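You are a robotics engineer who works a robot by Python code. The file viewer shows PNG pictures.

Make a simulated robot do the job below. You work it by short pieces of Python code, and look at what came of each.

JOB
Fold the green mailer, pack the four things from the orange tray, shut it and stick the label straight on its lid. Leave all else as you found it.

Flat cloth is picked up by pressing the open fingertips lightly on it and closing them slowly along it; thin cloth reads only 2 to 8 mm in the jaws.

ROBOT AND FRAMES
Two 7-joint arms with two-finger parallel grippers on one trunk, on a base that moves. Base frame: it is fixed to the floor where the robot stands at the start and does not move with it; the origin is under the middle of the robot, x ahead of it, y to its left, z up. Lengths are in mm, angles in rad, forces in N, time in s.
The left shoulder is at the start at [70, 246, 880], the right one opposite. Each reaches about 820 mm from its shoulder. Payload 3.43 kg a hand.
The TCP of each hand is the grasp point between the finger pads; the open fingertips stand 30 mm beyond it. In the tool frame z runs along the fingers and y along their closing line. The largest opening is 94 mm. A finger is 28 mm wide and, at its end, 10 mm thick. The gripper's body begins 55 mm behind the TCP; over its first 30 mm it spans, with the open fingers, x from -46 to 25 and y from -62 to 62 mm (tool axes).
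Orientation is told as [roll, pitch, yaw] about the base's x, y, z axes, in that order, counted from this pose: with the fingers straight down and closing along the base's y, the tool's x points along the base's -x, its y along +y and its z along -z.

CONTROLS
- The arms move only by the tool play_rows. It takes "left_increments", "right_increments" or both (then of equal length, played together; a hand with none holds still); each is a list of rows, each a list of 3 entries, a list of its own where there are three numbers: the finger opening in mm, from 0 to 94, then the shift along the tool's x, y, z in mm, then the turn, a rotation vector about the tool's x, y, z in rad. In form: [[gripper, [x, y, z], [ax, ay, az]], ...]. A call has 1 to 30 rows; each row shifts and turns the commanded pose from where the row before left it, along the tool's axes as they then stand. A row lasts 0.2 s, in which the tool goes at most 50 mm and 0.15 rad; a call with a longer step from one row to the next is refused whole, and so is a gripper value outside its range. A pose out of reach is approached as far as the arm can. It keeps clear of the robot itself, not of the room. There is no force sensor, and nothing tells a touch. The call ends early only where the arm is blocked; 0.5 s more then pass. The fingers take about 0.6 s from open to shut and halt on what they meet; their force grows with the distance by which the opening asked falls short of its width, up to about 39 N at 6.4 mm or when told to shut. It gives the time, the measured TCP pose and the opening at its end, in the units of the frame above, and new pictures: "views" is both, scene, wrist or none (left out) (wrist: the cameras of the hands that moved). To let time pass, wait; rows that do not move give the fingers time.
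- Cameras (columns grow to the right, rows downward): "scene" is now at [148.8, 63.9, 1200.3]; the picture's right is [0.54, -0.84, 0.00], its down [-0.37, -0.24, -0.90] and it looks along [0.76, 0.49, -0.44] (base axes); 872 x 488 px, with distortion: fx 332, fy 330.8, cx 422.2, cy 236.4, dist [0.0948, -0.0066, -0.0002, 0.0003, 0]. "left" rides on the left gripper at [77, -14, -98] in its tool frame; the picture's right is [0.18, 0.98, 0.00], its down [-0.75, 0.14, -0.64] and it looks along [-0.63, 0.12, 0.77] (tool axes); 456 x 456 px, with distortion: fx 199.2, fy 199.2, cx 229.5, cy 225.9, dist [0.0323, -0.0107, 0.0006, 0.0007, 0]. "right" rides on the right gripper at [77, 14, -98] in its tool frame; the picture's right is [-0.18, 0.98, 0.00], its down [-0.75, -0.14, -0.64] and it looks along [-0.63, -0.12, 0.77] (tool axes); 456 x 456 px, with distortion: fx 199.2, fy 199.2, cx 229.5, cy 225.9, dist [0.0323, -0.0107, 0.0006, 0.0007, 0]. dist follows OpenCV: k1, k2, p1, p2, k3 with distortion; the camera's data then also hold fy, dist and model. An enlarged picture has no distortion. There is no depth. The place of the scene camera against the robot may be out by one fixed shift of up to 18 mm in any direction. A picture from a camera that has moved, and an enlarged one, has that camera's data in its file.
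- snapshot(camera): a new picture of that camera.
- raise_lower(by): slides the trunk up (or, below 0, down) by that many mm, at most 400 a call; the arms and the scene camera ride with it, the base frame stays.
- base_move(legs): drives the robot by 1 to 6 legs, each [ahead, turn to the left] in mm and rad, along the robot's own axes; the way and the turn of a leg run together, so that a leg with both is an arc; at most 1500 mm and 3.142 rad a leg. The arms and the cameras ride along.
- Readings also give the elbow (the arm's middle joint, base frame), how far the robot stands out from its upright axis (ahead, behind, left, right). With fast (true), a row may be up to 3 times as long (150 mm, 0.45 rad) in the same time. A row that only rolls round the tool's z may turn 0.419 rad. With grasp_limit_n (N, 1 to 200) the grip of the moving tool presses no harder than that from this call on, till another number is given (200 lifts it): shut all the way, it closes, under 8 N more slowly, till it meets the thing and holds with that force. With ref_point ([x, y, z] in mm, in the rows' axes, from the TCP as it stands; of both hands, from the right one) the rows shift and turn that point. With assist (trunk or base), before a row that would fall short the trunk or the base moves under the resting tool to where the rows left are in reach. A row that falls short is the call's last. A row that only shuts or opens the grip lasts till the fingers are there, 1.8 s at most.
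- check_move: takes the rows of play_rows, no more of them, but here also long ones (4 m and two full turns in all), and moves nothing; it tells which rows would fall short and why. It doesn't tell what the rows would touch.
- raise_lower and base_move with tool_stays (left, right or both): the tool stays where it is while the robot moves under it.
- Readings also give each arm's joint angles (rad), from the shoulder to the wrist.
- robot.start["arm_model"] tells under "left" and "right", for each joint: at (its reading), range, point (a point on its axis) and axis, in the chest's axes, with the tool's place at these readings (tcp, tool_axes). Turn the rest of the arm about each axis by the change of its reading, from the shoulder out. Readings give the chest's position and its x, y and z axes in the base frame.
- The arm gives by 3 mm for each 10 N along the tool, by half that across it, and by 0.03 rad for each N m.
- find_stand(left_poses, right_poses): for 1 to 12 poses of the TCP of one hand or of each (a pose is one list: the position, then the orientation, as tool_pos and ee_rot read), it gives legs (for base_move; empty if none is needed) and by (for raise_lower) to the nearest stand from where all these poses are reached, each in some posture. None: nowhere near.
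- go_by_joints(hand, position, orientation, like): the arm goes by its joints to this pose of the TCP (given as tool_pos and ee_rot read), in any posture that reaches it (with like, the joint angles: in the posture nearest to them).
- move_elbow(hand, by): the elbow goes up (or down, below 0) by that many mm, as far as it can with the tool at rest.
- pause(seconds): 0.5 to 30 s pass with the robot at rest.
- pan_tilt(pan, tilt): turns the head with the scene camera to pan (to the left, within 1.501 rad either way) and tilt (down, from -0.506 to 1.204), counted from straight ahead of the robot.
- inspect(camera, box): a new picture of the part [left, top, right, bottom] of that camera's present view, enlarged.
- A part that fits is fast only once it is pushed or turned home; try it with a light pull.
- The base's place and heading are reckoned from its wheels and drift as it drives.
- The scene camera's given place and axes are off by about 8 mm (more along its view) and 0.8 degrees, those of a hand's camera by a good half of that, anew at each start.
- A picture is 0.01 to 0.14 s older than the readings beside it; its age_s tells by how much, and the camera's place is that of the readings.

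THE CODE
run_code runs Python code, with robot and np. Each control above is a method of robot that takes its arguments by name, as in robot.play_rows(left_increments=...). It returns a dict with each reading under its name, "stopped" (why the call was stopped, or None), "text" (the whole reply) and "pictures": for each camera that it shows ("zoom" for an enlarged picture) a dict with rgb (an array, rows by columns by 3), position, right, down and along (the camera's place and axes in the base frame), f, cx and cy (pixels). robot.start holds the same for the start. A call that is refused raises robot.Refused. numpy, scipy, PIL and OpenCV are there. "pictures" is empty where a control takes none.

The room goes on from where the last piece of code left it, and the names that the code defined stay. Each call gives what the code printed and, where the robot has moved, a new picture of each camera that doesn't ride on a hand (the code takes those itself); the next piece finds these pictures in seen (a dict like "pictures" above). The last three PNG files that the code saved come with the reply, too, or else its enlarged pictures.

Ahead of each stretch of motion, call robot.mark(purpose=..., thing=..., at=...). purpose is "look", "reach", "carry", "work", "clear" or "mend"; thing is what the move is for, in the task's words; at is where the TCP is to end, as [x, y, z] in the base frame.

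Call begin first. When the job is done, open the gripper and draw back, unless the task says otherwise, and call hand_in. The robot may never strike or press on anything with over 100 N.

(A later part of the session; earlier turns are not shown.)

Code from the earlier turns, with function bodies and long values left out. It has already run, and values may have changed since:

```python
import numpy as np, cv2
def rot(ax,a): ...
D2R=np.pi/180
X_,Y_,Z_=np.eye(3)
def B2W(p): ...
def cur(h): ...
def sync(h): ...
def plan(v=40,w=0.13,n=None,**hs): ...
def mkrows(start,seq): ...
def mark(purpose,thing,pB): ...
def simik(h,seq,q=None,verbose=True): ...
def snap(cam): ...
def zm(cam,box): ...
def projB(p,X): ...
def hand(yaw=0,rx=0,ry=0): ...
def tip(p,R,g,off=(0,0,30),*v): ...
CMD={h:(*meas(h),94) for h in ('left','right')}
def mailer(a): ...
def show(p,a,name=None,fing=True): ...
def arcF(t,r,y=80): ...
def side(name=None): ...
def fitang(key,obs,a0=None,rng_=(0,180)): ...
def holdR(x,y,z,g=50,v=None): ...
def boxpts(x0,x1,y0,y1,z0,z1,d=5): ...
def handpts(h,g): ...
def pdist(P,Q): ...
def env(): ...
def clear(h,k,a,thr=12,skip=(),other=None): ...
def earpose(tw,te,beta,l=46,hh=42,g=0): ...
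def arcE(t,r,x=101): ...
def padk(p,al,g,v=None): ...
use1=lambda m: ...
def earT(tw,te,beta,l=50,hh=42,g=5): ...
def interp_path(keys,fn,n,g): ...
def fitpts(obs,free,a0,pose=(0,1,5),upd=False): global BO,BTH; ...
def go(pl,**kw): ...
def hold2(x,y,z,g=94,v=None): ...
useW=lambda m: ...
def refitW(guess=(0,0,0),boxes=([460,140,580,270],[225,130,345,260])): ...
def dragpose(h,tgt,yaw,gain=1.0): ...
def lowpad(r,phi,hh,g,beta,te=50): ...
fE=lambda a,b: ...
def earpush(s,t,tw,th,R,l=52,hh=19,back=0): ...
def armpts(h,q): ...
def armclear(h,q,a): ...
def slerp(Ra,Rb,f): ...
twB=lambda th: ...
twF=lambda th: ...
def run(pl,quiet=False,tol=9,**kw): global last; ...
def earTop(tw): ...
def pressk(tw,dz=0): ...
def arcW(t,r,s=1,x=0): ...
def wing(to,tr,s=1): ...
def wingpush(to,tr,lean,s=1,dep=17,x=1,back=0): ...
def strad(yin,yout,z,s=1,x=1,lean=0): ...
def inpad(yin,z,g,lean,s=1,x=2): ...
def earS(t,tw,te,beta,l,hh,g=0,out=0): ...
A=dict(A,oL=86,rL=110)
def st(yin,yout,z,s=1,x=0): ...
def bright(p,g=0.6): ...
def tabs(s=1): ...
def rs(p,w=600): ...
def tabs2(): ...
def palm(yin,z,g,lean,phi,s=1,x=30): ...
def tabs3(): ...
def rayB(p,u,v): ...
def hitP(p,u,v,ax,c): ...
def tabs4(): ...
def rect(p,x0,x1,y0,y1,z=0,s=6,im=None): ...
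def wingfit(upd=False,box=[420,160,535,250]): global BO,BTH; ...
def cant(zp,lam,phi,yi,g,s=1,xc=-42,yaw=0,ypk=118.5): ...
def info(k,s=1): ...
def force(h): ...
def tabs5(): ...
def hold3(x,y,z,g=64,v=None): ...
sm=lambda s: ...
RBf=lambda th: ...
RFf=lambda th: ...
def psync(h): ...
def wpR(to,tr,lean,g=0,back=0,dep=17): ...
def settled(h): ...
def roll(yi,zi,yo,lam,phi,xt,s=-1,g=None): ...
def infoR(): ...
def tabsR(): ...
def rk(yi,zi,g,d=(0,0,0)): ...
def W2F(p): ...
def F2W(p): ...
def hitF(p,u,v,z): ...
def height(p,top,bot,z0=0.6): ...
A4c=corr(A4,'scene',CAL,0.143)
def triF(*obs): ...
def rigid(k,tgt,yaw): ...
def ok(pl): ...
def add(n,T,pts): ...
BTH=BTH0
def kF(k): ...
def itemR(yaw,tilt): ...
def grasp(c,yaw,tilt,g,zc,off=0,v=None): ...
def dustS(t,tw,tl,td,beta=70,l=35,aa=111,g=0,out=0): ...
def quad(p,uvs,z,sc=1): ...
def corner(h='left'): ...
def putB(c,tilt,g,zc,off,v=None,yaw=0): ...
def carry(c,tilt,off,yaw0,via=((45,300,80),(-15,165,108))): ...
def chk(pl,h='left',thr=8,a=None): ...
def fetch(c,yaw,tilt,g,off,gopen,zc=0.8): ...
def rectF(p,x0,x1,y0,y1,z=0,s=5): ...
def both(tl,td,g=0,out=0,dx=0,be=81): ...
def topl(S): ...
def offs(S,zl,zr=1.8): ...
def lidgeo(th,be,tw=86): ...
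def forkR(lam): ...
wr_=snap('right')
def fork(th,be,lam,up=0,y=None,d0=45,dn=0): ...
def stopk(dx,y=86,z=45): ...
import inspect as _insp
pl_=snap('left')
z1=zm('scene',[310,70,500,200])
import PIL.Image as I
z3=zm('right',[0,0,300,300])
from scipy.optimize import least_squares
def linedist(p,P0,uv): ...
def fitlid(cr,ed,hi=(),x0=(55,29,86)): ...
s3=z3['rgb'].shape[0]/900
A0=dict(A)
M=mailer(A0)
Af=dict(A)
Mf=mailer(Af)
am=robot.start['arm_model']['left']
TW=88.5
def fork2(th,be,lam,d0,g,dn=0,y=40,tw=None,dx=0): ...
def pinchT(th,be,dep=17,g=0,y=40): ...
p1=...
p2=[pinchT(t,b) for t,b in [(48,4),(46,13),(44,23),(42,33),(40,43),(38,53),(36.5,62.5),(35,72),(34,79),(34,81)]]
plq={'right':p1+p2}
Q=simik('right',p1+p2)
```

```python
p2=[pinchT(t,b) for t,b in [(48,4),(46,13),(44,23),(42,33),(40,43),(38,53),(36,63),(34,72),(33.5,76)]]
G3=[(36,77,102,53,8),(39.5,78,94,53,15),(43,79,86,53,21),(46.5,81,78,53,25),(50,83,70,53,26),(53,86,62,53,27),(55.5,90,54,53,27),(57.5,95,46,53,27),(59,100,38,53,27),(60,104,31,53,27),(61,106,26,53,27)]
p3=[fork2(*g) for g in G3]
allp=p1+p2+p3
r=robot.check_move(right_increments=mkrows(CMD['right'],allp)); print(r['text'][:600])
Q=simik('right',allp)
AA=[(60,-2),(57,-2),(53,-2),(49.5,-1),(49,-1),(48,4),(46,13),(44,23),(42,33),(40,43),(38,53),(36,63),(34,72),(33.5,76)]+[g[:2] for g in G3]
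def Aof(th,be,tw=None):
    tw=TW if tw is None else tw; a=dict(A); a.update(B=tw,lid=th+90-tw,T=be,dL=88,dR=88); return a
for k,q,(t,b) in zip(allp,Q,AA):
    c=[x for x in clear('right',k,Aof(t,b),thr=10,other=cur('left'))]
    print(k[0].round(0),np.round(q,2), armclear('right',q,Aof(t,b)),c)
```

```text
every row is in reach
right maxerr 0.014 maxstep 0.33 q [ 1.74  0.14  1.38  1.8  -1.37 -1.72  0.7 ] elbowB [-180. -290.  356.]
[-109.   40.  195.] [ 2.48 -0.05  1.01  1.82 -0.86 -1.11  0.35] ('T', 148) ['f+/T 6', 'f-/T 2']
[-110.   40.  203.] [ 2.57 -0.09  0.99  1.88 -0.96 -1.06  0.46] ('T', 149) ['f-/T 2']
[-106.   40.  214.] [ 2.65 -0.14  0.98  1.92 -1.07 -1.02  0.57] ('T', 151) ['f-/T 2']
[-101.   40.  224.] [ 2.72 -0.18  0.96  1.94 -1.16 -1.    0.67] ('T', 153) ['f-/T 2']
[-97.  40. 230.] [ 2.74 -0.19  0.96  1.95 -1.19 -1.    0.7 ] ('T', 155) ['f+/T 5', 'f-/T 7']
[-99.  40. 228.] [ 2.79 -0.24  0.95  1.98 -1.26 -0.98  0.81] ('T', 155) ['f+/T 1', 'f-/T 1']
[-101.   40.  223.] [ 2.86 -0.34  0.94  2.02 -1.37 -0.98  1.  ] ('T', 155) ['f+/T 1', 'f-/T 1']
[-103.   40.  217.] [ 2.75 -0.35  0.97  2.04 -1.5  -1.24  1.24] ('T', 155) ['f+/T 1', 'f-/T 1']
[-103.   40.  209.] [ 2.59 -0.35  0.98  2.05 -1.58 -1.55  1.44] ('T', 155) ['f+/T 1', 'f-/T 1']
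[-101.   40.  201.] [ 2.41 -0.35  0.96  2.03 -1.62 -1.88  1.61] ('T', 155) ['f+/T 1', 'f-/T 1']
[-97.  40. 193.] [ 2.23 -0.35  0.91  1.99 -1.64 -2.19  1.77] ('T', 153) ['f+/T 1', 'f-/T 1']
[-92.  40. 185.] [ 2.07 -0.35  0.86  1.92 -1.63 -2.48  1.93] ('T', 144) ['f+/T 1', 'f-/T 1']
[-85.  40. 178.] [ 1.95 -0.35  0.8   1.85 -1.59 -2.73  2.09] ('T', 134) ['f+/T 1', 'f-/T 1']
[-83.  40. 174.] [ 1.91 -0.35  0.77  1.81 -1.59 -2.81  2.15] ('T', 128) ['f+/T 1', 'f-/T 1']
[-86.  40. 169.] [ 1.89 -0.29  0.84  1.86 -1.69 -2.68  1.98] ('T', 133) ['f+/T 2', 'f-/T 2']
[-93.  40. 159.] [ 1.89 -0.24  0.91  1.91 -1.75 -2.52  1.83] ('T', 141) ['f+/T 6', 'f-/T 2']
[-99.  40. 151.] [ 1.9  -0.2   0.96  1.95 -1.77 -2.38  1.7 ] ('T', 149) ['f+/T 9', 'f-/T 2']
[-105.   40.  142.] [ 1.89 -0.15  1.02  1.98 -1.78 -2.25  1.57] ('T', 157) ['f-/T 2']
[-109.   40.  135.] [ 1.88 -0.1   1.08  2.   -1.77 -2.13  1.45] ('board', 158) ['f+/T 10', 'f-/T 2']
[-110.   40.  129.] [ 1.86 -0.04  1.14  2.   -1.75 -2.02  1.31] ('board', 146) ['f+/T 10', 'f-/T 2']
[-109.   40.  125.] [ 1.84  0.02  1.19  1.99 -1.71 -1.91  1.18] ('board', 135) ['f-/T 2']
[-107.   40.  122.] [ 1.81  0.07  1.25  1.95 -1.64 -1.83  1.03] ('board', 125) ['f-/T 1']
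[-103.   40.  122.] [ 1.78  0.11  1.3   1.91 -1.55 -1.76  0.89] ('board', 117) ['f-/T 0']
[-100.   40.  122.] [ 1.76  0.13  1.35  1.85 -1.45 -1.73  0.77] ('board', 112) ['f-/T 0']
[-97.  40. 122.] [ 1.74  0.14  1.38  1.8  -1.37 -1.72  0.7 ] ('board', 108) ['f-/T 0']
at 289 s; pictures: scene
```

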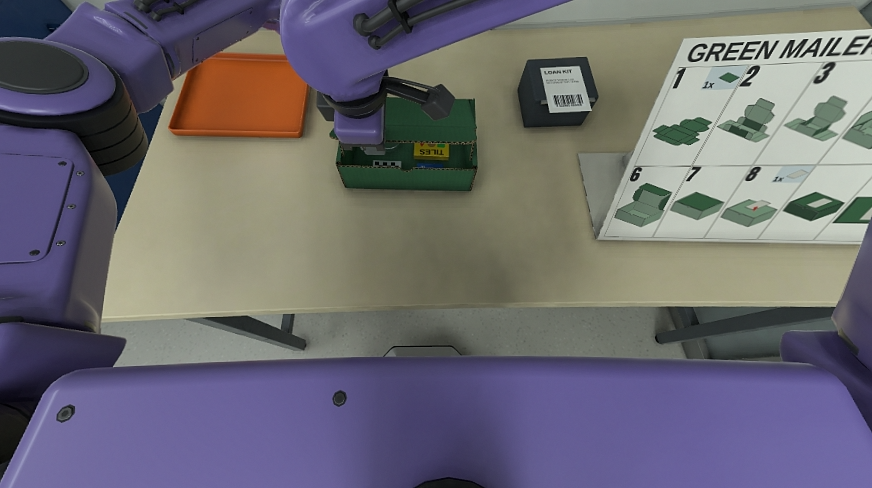

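```python
mark('work','fold the tuck flap of the lid',p1[-1][0])
go({'right':p1})
z1=zm('scene',[310,70,500,200]); z3=zm('right',[100,60,340,300])
def gam(p,name,w=None,g=0.6):
    im=I.fromarray(np.clip((p['rgb']/255.)**g*255,0,255).astype('uint8'))
    if w: im=im.resize((w,int(w*im.size[1]/im.size[0])),I.LANCZOS)
    im.save(name)
gam(z1,'z1.png'); gam(z3,'z3.png',912); show(z3,Aof(48,-1),'z4.png')
```

```text
t 290.8
left B [101.5 102.8  69.8] dev [-1.1 -0.3  0.2] rdev [0.002, -0.008, -0.001] gap 0.1 q [1.574, 0.363, 1.194, 0.759, -0.232, -1.468, 0.541]
right B [-100.9   44.9  228.6] dev [-3.7  4.9 -1.5] rdev [-0.0, -0.008, -0.005] gap 12.4 q [2.651, -0.154, 1.009, 1.941, -1.232, -1.122, 0.77]
at 291 s; pictures: scene, z1.png, z3.png, z4.png
```

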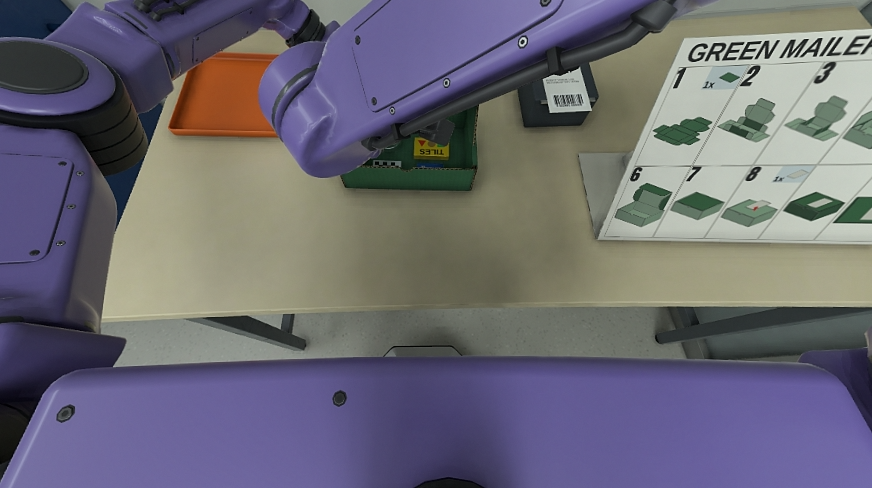

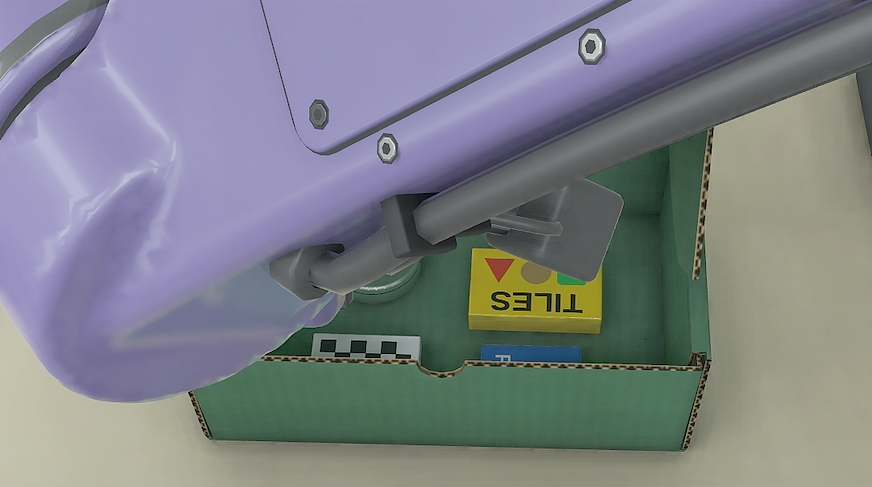

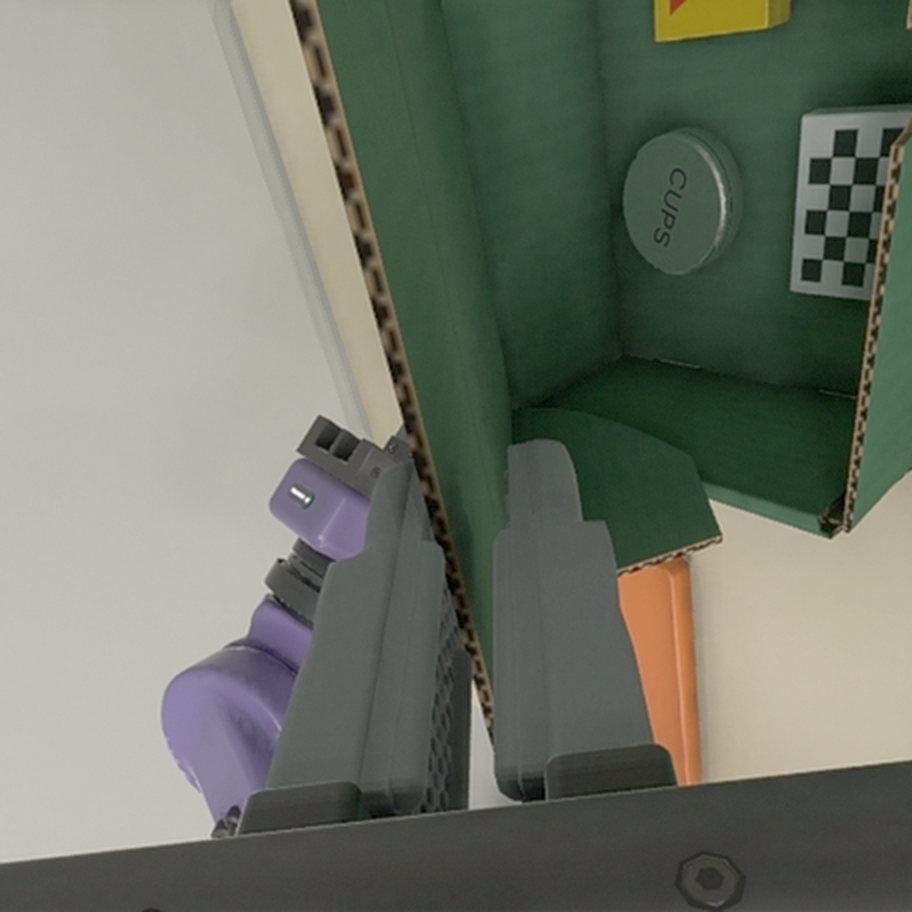

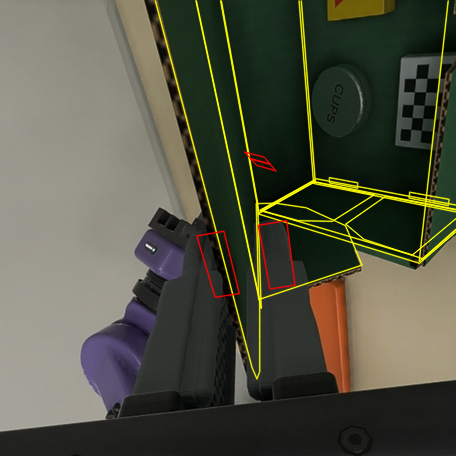

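```python
DP=19.5
p2=[pinchT(49,-1,DP,12),pinchT(49,-1,DP,0)]+[pinchT(t,b,DP) for t,b in [(48,4),(46,13),(44,23),(42,33),(40,43),(38,53),(36,63),(34,72),(33.5,76)]]
mark('work','fold the tuck flap of the lid',p2[-1][0])
go({'right':p2})
z3=snap('right'); gam(z3,'z3.png',912); show(z3,Aof(33.5,76),'z4.png'); pl_=snap('left'); show(pl_,Aof(33.5,76),'l1.png')
```

```text
t 295.3
left B [102.1 102.7  69.7] dev [-0.5 -0.5  0.1] rdev [0.002, -0.01, -0.001] gap 0.1 q [1.564, 0.37, 1.241, 0.764, -0.272, -1.484, 0.564]
right B [-83.1  42.4 171.7] dev [-2.6  2.4 -3. ] rdev [0.001, 0.002, -0.002] gap 1.7 q [1.468, -0.03, 1.065, 1.796, -2.316, -2.784, 1.581]
at 295 s; pictures: scene, z3.png, z4.png, l1.png
```

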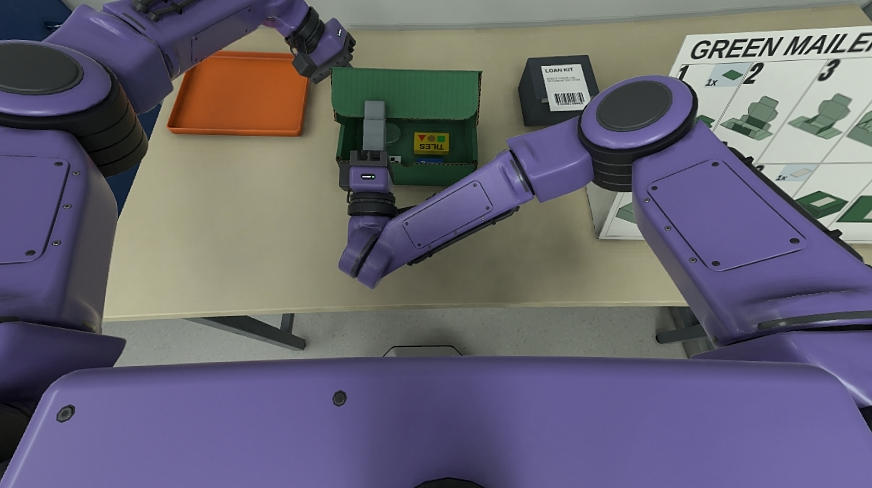

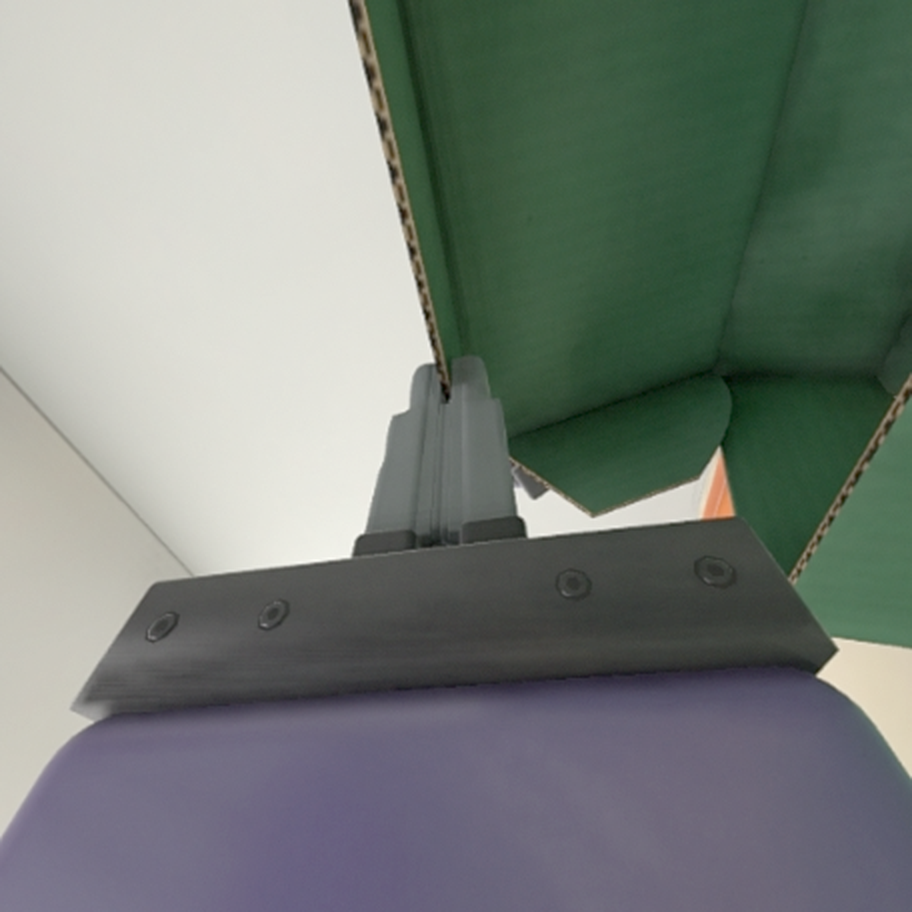

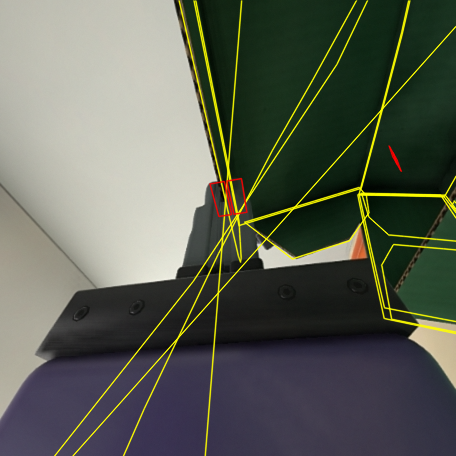

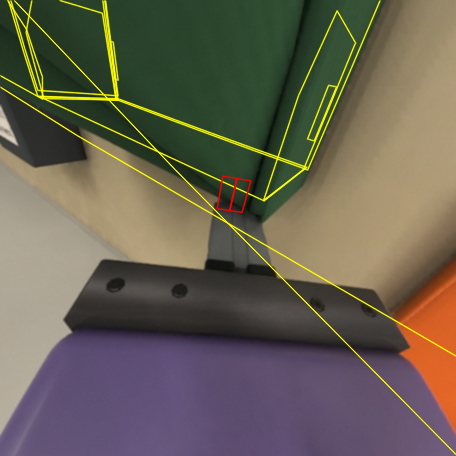

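```python
z1=zm('scene',[310,55,510,205]); gam(z1,'z1.png'); show(z1,Aof(33.5,76),'z2.png'); print(z1['rgb'].shape)
M=mailer(Aof(33.5,76)); print({n:np.round(M[n],0).tolist() for n in ['F','B','oR','oL']})
```

```text
(487, 872, 3)
{'F': [[-76.0, -120.0, -1.0], [-77.0, -120.0, 75.0], [-77.0, 120.0, 75.0], [-76.0, 120.0, -1.0]], 'B': [[76.0, -120.0, -1.0], [78.0, -120.0, 75.0], [78.0, 120.0, 75.0], [76.0, 120.0, -1.0]], 'oR': [[-78.0, -120.0, -1.0], [-78.0, -120.0, 76.0], [78.0, -120.0, 76.0], [78.0, -120.0, -1.0]], 'oL': [[-78.0, 120.0, -1.0], [-78.0, 120.0, 76.0], [78.0, 120.0, 76.0], [78.0, 120.0, -1.0]]}
at 295 s; pictures: z1.png, z2.png
```

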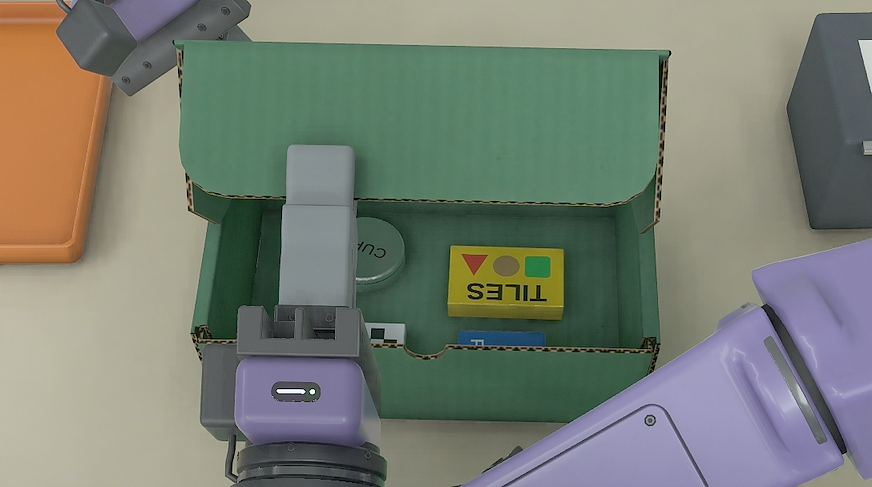

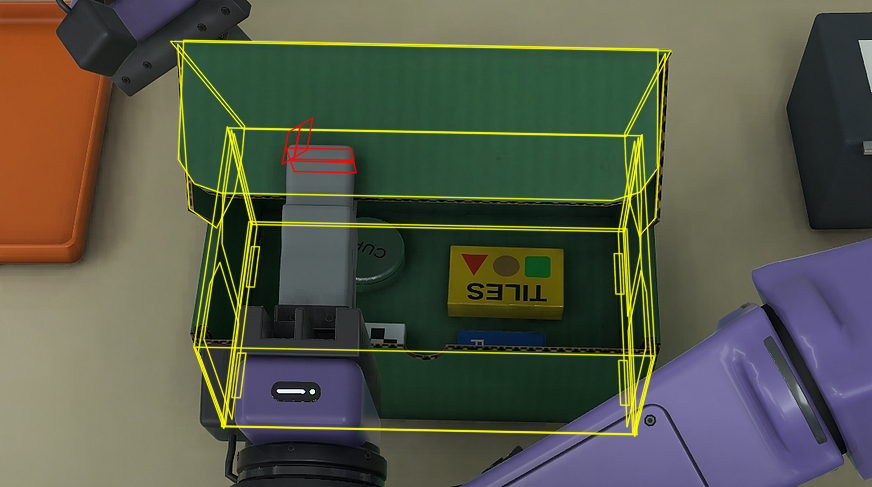

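```python
G3=[(35,75,109,51,7,1),(37,78,103,51,13,2),(39.5,81,96,51,19,3),(42,85,88,51,24,3),(45,89,80,51,26,4),(48,93,72,51,27,4),(51,96,64,51,27,4),(54,99,56,51,27,4)]
p3=[fork2(*g[:5],dx=g[5]) for g in G3]
mark('work','fold the tuck flap and lower the lid',p3[-1][0])
go({'right':p3})
z1=zm('scene',[310,55,510,205]); gam(z1,'z1.png'); 
z3=snap('right'); gam(z3,'z3.png',912); show(z1,Aof(54,99),'z2.png')
```

```text
t 297.5
left B [101.9 102.5  70.2] dev [-0.7 -0.7  0.6] rdev [0.002, -0.012, 0.002] gap 0.1 q [1.553, 0.367, 1.241, 0.756, -0.276, -1.478, 0.555]
right B [-100.3   42.7  123.2] dev [-3.3  2.7 -2. ] rdev [-0.003, -0.013, -0.002] gap 27.0 q [1.532, 0.089, 1.349, 1.957, -1.859, -2.171, 1.11]
at 298 s; pictures: scene, z1.png, z3.png, z2.png
```

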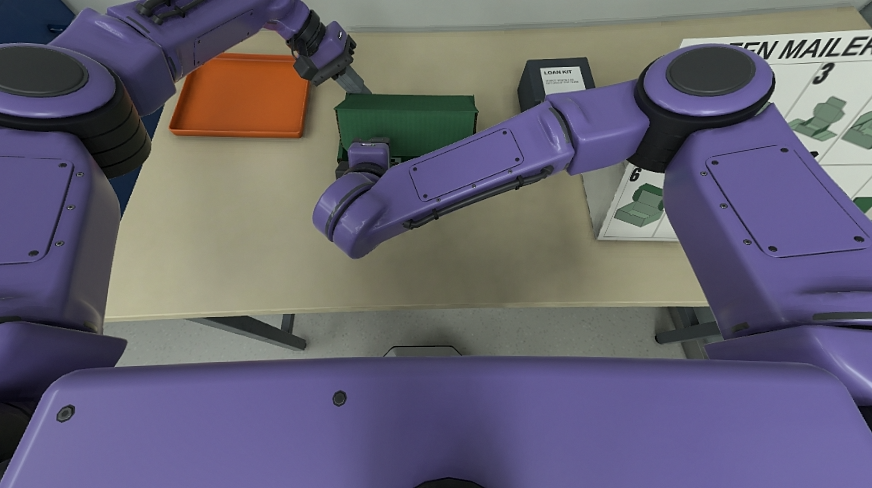

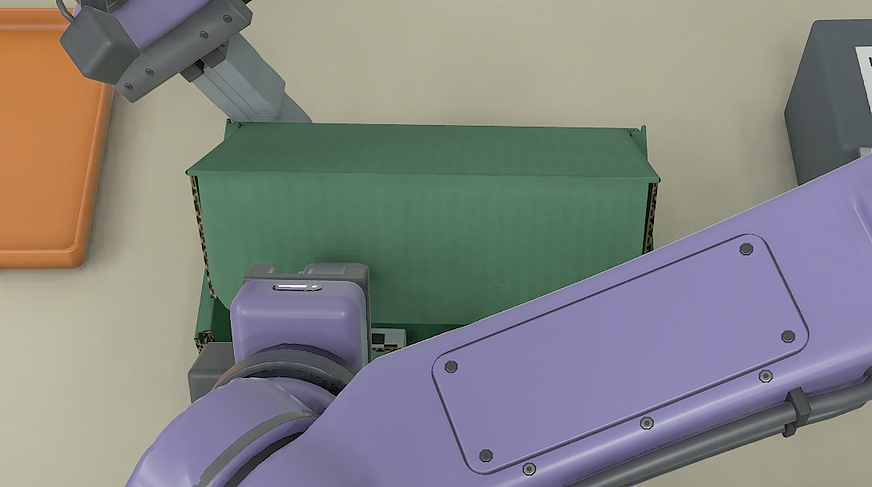

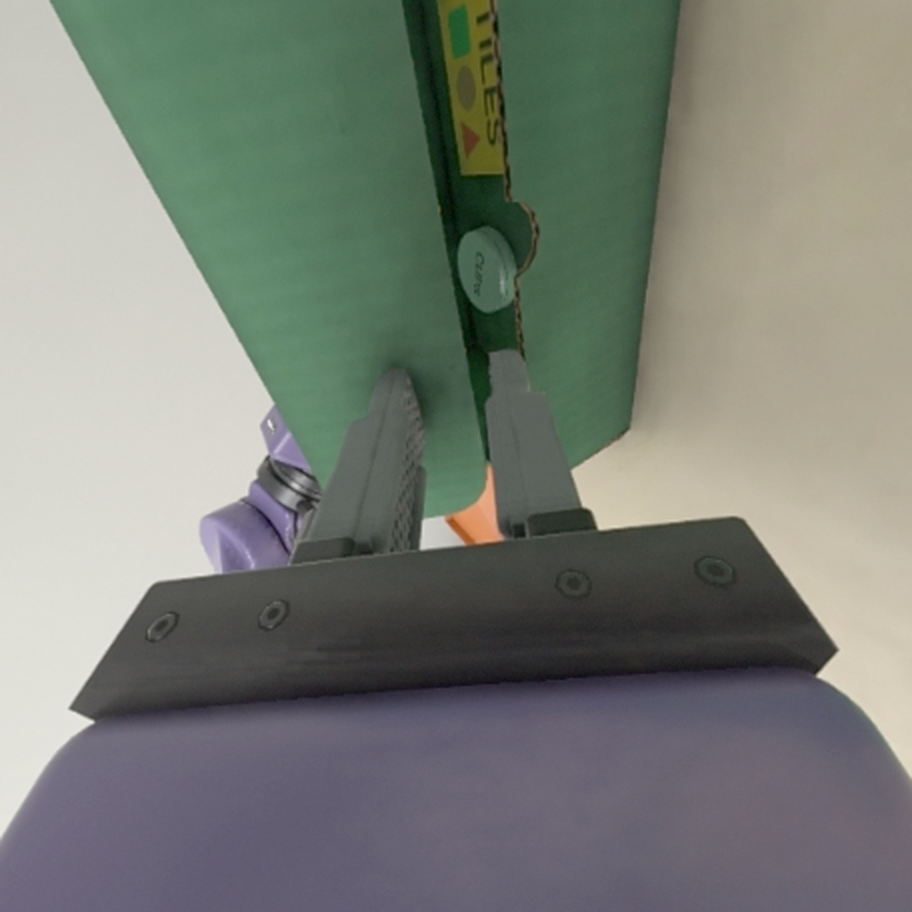

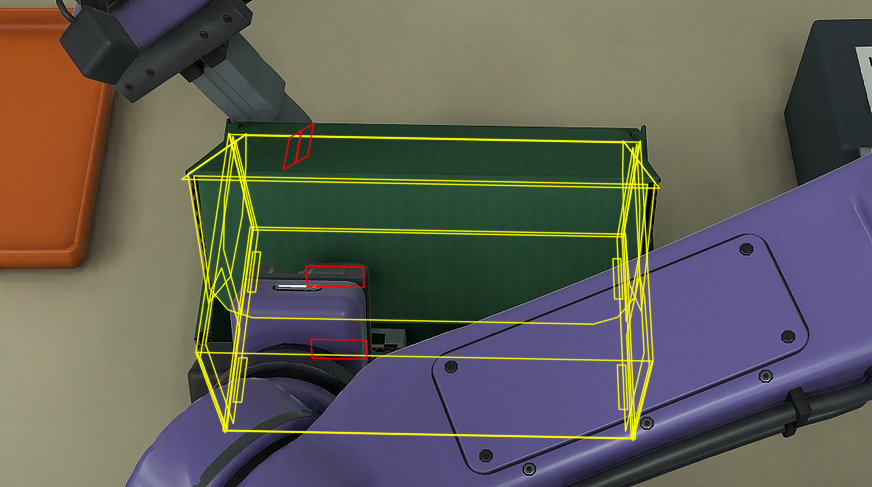

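```python
from scipy.spatial.transform import Rotation as Ro
def fitbox(lines,pts=(),x0=(5,0,0,0,54,95),tw=88.5,tilt=True):
    def parts(x):
        tx,ty,yaw,pit,th,be=x
        C,d,n=lidgeo(th,be,tw); H=np.array([77.3+76*np.cos(tw*D2R),0,-1.2+76*np.sin(tw*D2R)])
        P={'C':C+1.2*(n+np.array([np.cos(th*D2R),0,np.sin(th*D2R)]))*0.6,'E':C+70*d+1.2*n,'H':H+[0.6,0,1.2],'FT':np.array([-77.5,0,75.]),'FB':np.array([-77.5,0,-2.]),'FTi':np.array([-76.2,0,75.])}
        Rm=rot(Z_,yaw*D2R)@rot(Y_,pit*D2R); piv=np.array([77.5,0,-2.4])
        return P,(lambda X:Rm@(np.array(X,float)-piv)+piv+[tx,ty,0])
    def res(x):
        P,T=parts(x); r=[]
        for p,nm,uv in lines:
            ys=np.linspace(-110,110,45); X=np.array([T(P[nm]+[0,y,0]) for y in ys]); U=np.array([projB(p,q)[0] for q in X[::4]]); Xs=X[::4]
            i=int(np.argmin(np.linalg.norm(U[:-1]/2+U[1:]/2-uv,axis=1))); t=U[i+1]-U[i]; t/=np.linalg.norm(t)
            r.append((np.array(uv)-U[i])@[-t[1],t[0]]*np.linalg.norm(B2W(Xs[i])-p['position'])/p['f'])
        for p,nm,y,uv in pts:
            X=T(P[nm]+[0,y,0]); r+=list((projB(p,X)[0]-uv)*np.linalg.norm(B2W(X)-p['position'])/p['f'])
        r+=[x[1]*0.02,x[3]*(0.05 if tilt else 50)]
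        return r
    so=least_squares(res,x0,loss='soft_l1',diff_step=None); P,T=parts(so.x)
    print('tx,ty,yaw,pitch,th,be',so.x.round(1),'res',np.round(so.fun,1))
    for nm in ['C','E','FTi','H']: print(nm,[T(P[nm]+[0,y,0]).round(1).tolist() for y in (-86,86)])
    return so.x
h=lambda u,v:(u/2,v/2)
L=[(z1,'H',(280,122)),(z1,'H',(600,127)),(z1,'E',(400,324)),(z1,'E',(450,325)),
   (z3,'FT',h(499,60)),(z3,'FT',h(508,190)),(z3,'FT',h(521,340)),(z3,'FB',h(675,50)),(z3,'FB',h(645,300)),(z3,'E',h(408,40)),(z3,'E',h(465,330)),(z3,'E',h(483,450)),(z3,'C',h(75,50)),(z3,'C',h(270,400))]
Pn=[(z1,'C',111,(186,173)),(z1,'C',-111,(660,180)),(z1,'FT',120,(196,345)),(z3,'FB',120,h(630,428))]
xf=fitbox(L,Pn)
xf=fitbox([l for l in L if l[0] is z1],Pn[:3],tilt=False)
```

```text
tx,ty,yaw,pitch,th,be [ 8.9  0.2  0.  -1.1 54.6 91.8] res [-0.2  0.3 -0.2 -0.2 -1.1 -0.3 -0.3  1.4  1.3 -1.1 -1.9 -0.5  2.2  2.3 -1.4 -0.1 -1.3  0.8  1.3 -0.3  1.9 -2.6  0.  -0.1]
C [[-38.9, -85.9, 161.5], [-39.0, 86.1, 161.5]]
E [[-77.3, -85.9, 102.1], [-77.4, 86.1, 102.1]]
FTi [[-68.6, -85.9, 72.1], [-68.7, 86.1, 72.1]]
H [[87.4, -85.8, 76.0], [87.3, 86.2, 76.0]]
tx,ty,yaw,pitch,th,be [ 7.   0.1  0.4 -0.  55.4 91. ] res [ 0.7  0.3  0.1 -0.1 -0.6  0.2 -0.3 -0.1  1.6 -1.1  0.  -0. ]
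C [[-38.5, -86.8, 162.0], [-39.7, 85.2, 162.0]]
E [[-78.0, -87.1, 103.4], [-79.2, 84.9, 103.4]]
FTi [[-68.6, -87.0, 75.0], [-69.8, 85.0, 75.0]]
H [[87.5, -85.9, 76.0], [86.3, 86.1, 76.0]]
at 298 s; pictures: none, as the robot has not moved
```

```python
BO=B2W([7.7,0,0]); BTH+=0.2*D2R
def fk3(th,be,lam,g=27,d0=52):
    p,R,g=fork2(th,be,lam,d0,g,dx=3.0); return (p+[0,0,2],R,g)
print('now',cur('right')[0].round(1),fk3(55,91.5,56)[0].round(1))
G4=[(56.5,96,52),(58.5,101,48),(60,105,45),(61.5,107.5,43)]
p4=[fk3(*g) for g in G4]
for k,g in zip(p4,G4): print(k[0].round(1),clear('right',k,Aof(*g[:2]),thr=12,other=cur('left')))
mark('work','guide the tuck flap into the box',p4[-1][0])
go({'right':p4})
z1=zm('scene',[310,55,510,205]); gam(z1,'z1.png'); 
z3=snap('right'); gam(z3,'z3.png',912); show(z3,Aof(61.5,107.5),'z2.png')
```

```text
now [-104.5   40.4  125.2] [-104.4   40.   126.9]
[-102.5   40.   123.6] ['f+/T 9', 'f-/T 0']
[-100.1   40.   119.2] ['f-/T 1']
[-97.9  40.  116.3] ['f-/T 1']
[-96.7  40.  113.3] ['f+/F 12', 'f-/T 1']
t 298.8
left B [ 94.7 102.2  70.2] dev [-0.5 -0.6  0.6] rdev [0.001, -0.012, 0.002] gap 0.1 q [1.559, 0.368, 1.241, 0.759, -0.274, -1.48, 0.559]
right B [-99.7  41.6 113.7] dev [-3.   1.6  0.3] rdev [-0.001, -0.015, -0.0] gap 26.6 q [1.52, 0.131, 1.438, 1.892, -1.733, -2.018, 0.913]
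at 299 s; pictures: scene, z1.png, z3.png, z2.png
```

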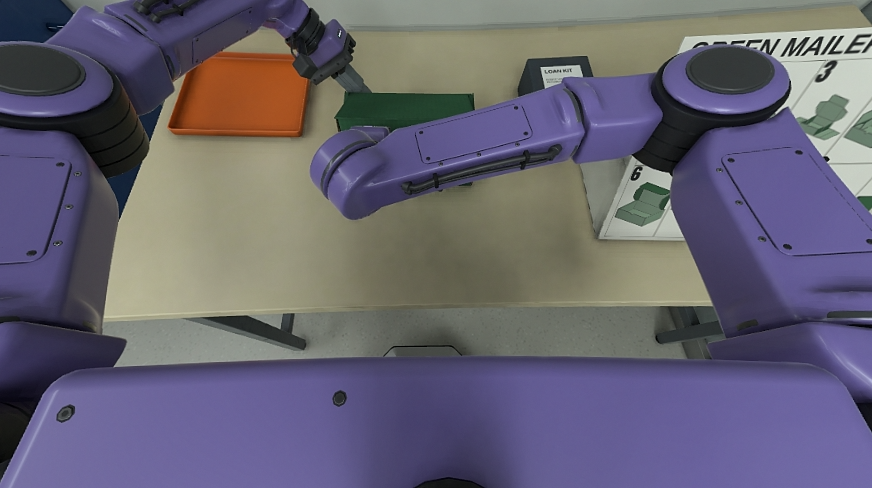

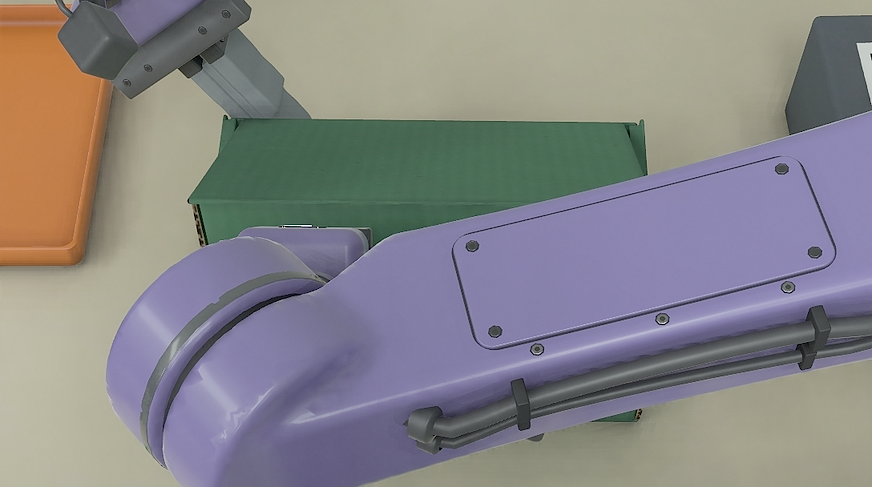

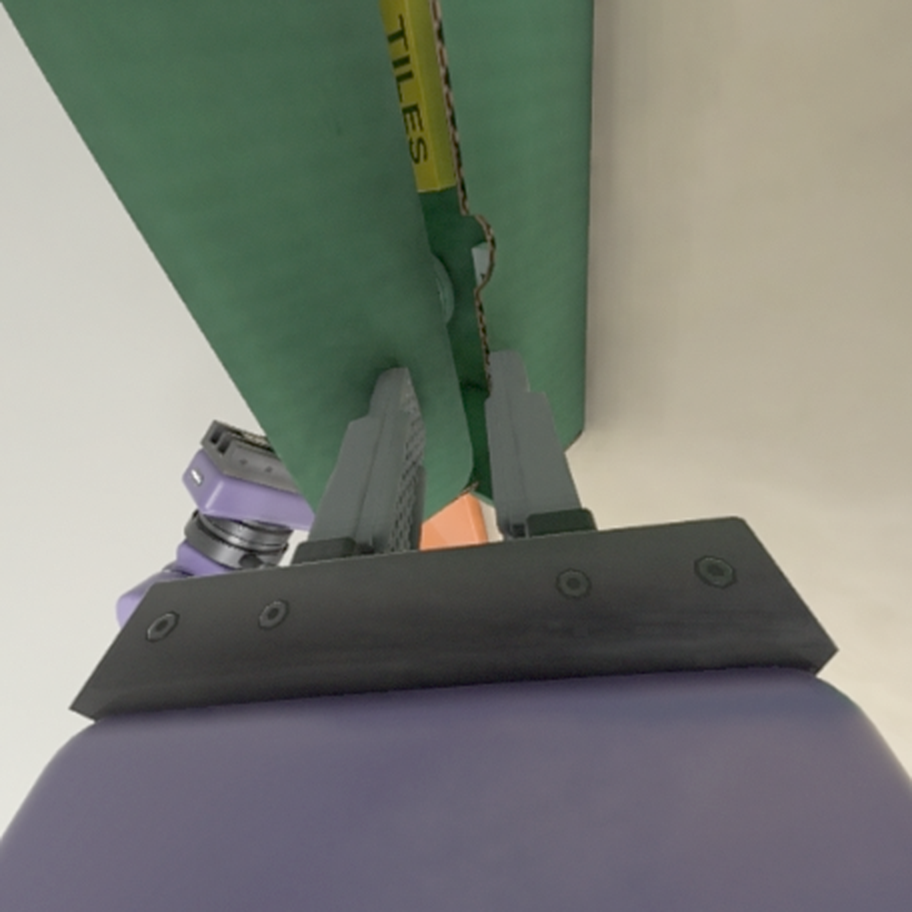

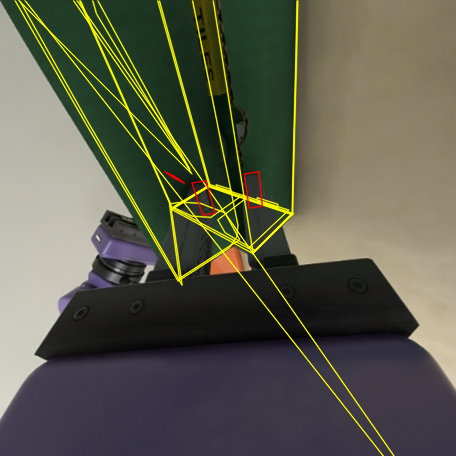

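```python
L=[(z1,'H',(280,119)),(z1,'H',(600,122)),(z1,'C',(420,202)),(z1,'FB',(615,421)),
   (z3,'FT',h(438,30)),(z3,'FT',h(463,200)),(z3,'FT',h(485,350)),(z3,'FB',h(593,50)),(z3,'FB',h(587,300)),(z3,'E',h(383,20)),(z3,'E',h(417,190)),(z3,'E',h(462,400)),(z3,'C',h(25,50)),(z3,'C',h(270,445))]
Pn=[(z1,'C',111,(188,201)),(z1,'FB',-120,(640,421))]
xf=fitbox(L,Pn,x0=(0,0,0,0,61.5,107))
xf=fitbox(L,Pn,x0=(0,0,0,0,61.5,107),tilt=False)
```

```text
tx,ty,yaw,pitch,th,be [  2.4   0.2   1.2  -1.2  59.  105.7] res [ 0.2 -1.5 -1.9  0.6 -1.  -0.1  0.8  0.2  1.7 -0.8  0.3  0.8  0.7  0.7  1.5 -1.5 -1.7  0.6  0.  -0.1]
C [[-50.3, -88.5, 151.1], [-53.9, 83.5, 151.1]]
E [[-68.1, -88.9, 82.7], [-71.7, 83.1, 82.7]]
FTi [[-73.5, -89.0, 71.9], [-77.1, 83.0, 71.9]]
H [[82.5, -85.7, 76.0], [78.9, 86.2, 76.0]]
tx,ty,yaw,pitch,th,be [ -0.2   0.7   1.4  -0.   60.1 106.5] res [ 1.3 -0.9 -1.4  0.9 -3.2 -1.9 -0.7  1.2  2.7 -0.9  0.3  0.9  0.5  0.6  1.1 -0.7 -1.2  0.8  0.  -0.1]
C [[-50.9, -88.3, 151.4], [-55.0, 83.6, 151.4]]
E [[-68.0, -88.7, 82.8], [-72.1, 83.2, 82.8]]
FTi [[-74.3, -88.9, 75.0], [-78.4, 83.1, 75.0]]
H [[81.7, -85.2, 76.0], [77.7, 86.8, 76.0]]
at 299 s; pictures: none, as the robot has not moved
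```

```python
G5=[(64,107.5,42),(66.5,107,41),(68.5,106.3,40)]
p5=[fk3(*g) for g in G5]
for k,g in zip(p5,G5): print(k[0].round(1),clear('right',k,Aof(*g[:2]),thr=12,other=cur('left')))
mark('work','guide the tuck flap into the box',p5[-1][0])
go({'right':p5})
z1=zm('scene',[310,55,510,205]); gam(z1,'z1.png'); 
z3=snap('right'); gam(z3,'z3.png',912); show(z3,Aof(67,106),'z2.png')
```

```text
[-97.8  40.  107.7] ['f+/F 11', 'f-/T 1']
[-98.9  40.  102. ] ['f-/T 1']
[-99.8  40.   97.6] ['f-/F 11', 'f-/T 0']
t 300.0
left B [ 94.7 102.3  70.2] dev [-0.5 -0.5  0.6] rdev [0.001, -0.012, 0.002] gap 0.1 q [1.552, 0.367, 1.241, 0.754, -0.276, -1.477, 0.553]
right B [-104.    43.9   98.1] dev [-4.2  3.9  0.4] rdev [-0.003, -0.009, -0.007] gap 26.6 q [1.473, 0.131, 1.438, 1.871, -1.735, -1.993, 0.89]
at 300 s; pictures: scene, z1.png, z3.png, z2.png
```

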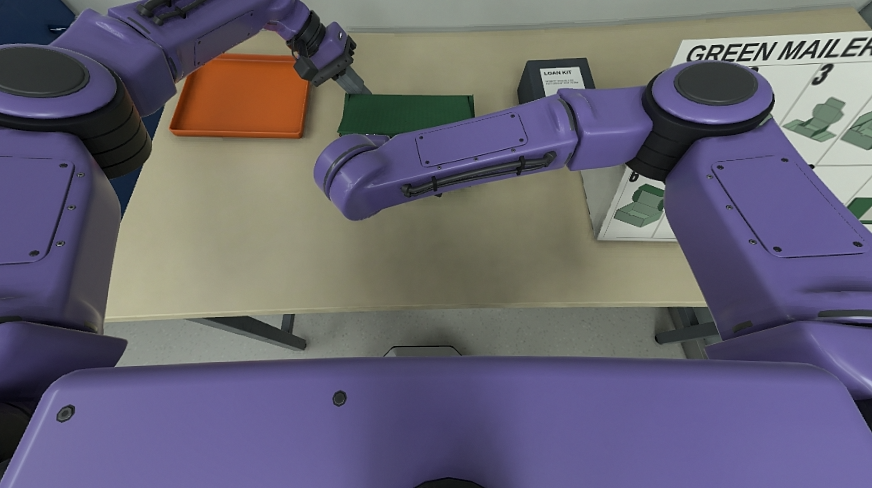

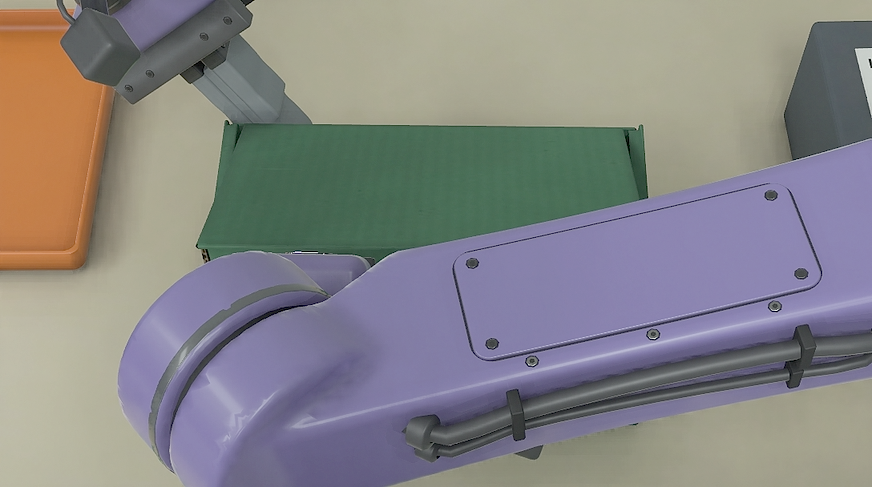

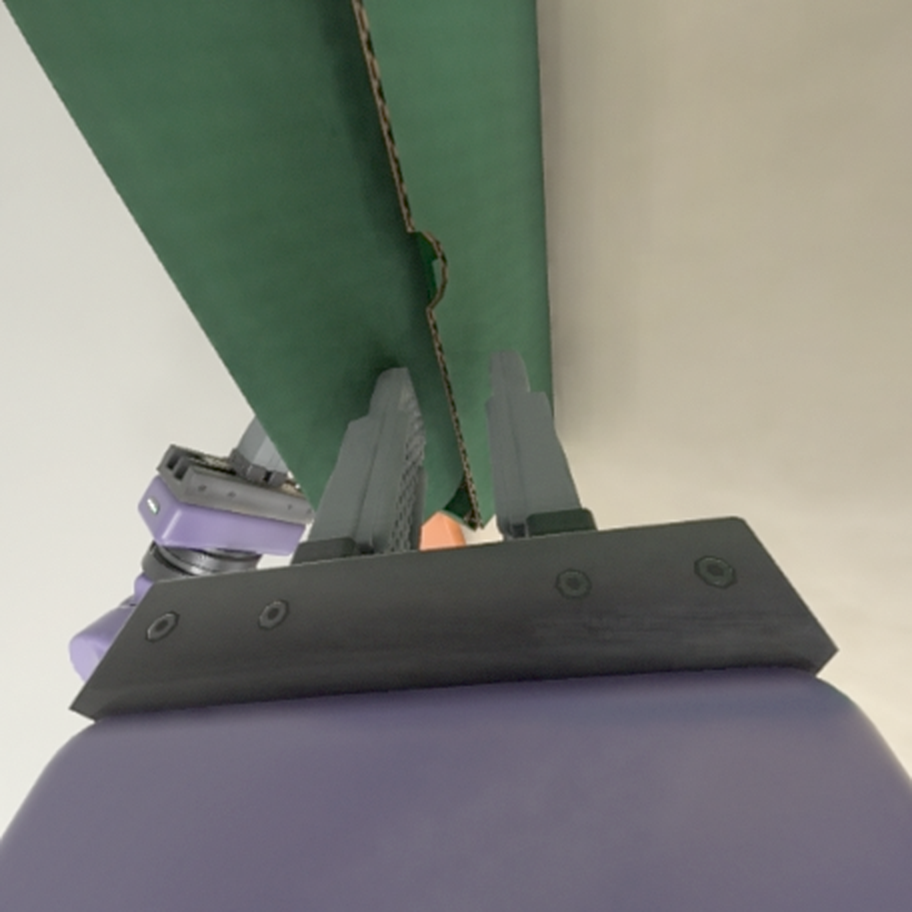

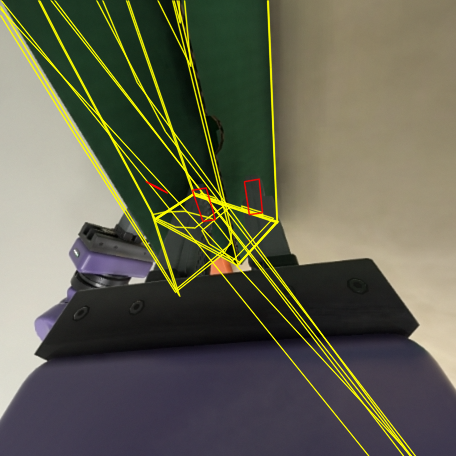

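```python
BO=B2W([0.3,0.3,0]); BTH+=1.0*D2R
def support(R,nrm,g=0):
    cs=[R@np.array([sx*12,sy*(g/2+6),-4]) for sx in(-1,1) for sy in(-1,1)]
    return max(-(c@nrm) for c in cs)+4
RP=hand(0,-22,-4)
def onlid(th,s=118,y=55,up=0,R=None,g=0):
    R=RP if R is None else R
    H=np.array([79.3,y,74.8]); u=np.array([-np.sin(th*D2R),0,np.cos(th*D2R)]); nr=np.array([np.cos(th*D2R),0,np.sin(th*D2R)])
    return tip(H+s*u+(1.2+up+support(R,nr,g))*nr,R,g)
k0=cur('left'); t0=k0[0]+30*k0[1][:,2]; print(t0.round(1),RP.round(2))
Rm=slerp(k0[1],RP,0.5) if True else None
wl=[tip(t0+[8,2,30],k0[1],0),tip([85,80,112],slerp(k0[1],RP,0.3),0),tip([30,66,138],slerp(k0[1],RP,0.7),0),onlid(67,up=10),onlid(68)]
a1=plan(left=wl,v=38)['left']
a2=[onlid(t) for t in (70.5,74,77.5,81,84,86.5,88.5,90)]+[onlid(90,up=-1.5)]
print(len(a1),[k[0].round(0).tolist() for k in a1+a2])
# label grasp orientation (F frame), camera inboard
def labR(pitch,yaw):  # closing line near vertical, camera on the +y side
    return rot(Z_,yaw*D2R)@rot(Y_,-(90-pitch)*D2R)@hand(-90)
print(labR(25,-15).round(2))
kr=cur('right')
kpre=kF((np.array([10,-195,165.]),labR(35,-15),30))
def viaR(yaw,lam): return rot(Y_,-lam*D2R)@hand(yaw)
for nm,ys in [('via0',(60,15,-35)),('via180',(120,165,215))]:
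    wr=[(kr[0]+[-18,0,4],kr[1],27),(np.array([-140,10,135.]),viaR(ys[0],38),28),(np.array([-140,-60,175.]),viaR(ys[1],38),28),(np.array([-115,-150,185.]),viaR(ys[2],42),29),kpre]
    b=plan(right=wr,v=40,w=0.145)['right']; print(nm,len(b),ok({'right':b})); Q=simik('right',b)
```

```text
[94.3 83.7 45. ] [[-1.    0.    0.07]
 [-0.03  0.93 -0.37]
 [-0.06 -0.37 -0.92]]
6 [[105.0, 103.0, 103.0], [89.0, 97.0, 134.0], [64.0, 89.0, 154.0], [31.0, 80.0, 165.0], [-6.0, 70.0, 166.0], [-29.0, 66.0, 155.0], [-31.0, 66.0, 150.0], [-34.0, 66.0, 143.0], [-36.0, 66.0, 135.0], [-38.0, 66.0, 127.0], [-40.0, 66.0, 121.0], [-40.0, 66.0, 115.0], [-41.0, 66.0, 110.0], [-41.0, 66.0, 107.0], [-41.0, 66.0, 106.0]]
[[ 0.26  0.41  0.88]
 [ 0.97 -0.11 -0.23]
 [-0.    0.91 -0.42]]
24 right hand would fall short: row 20, 22, 23, 24 (row 20: joint 4, 7 at its end (1 is at the shoulder); short by 5.0 mm and 0.052 rad; another posture of the arm reaches the last pose; with assist the robot looks for a place from which the rows are in reach)
via0 24 False
right maxerr 0.278 maxstep 0.50 q [ 0.29  0.51  2.52  2.46 -2.52 -2.27  2.95] elbowB [-384. -404.   71.]
via180 22 True
right maxerr 0.037 maxstep 0.21 q [ 1.35  1.07  1.63  2.46 -2.04 -2.   -2.44] elbowB [-319. -516.  280.]
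at 300 s; pictures: scene
```

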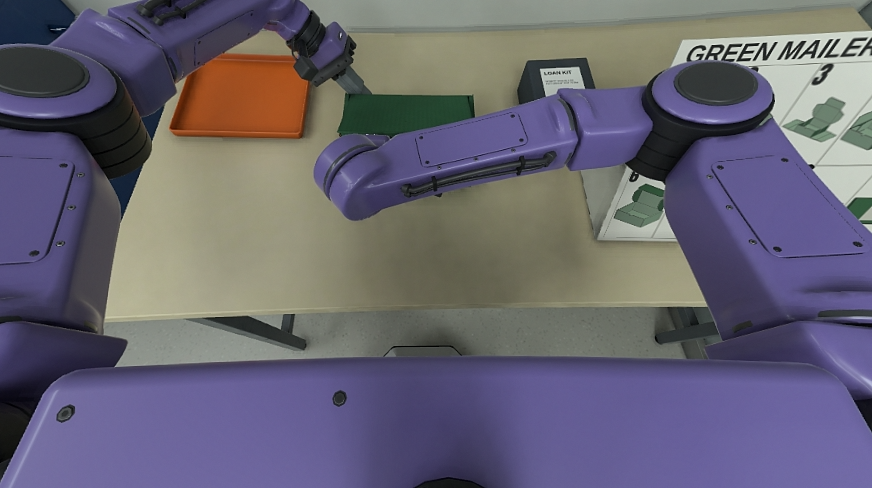

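```python
for n in ['A4c','wr_']:
    p=globals()[n]; print(n,p['rgb'].shape,W2F(p['position']).round(0),p['f'])
gam(A4c,'a.png',g=0.7); gam(wr_,'b.png',912,g=0.7)
zz=zm('scene',[505,45,615,135]); gam(zz,'c.png',g=0.7)
```

```text
A4c (487, 872, 3) [-331.   26.  556.] 1944.2
wr_ (456, 456, 3) [-108. -102.  167.] 199.2
at 300 s; pictures: a.png, b.png, c.png
```

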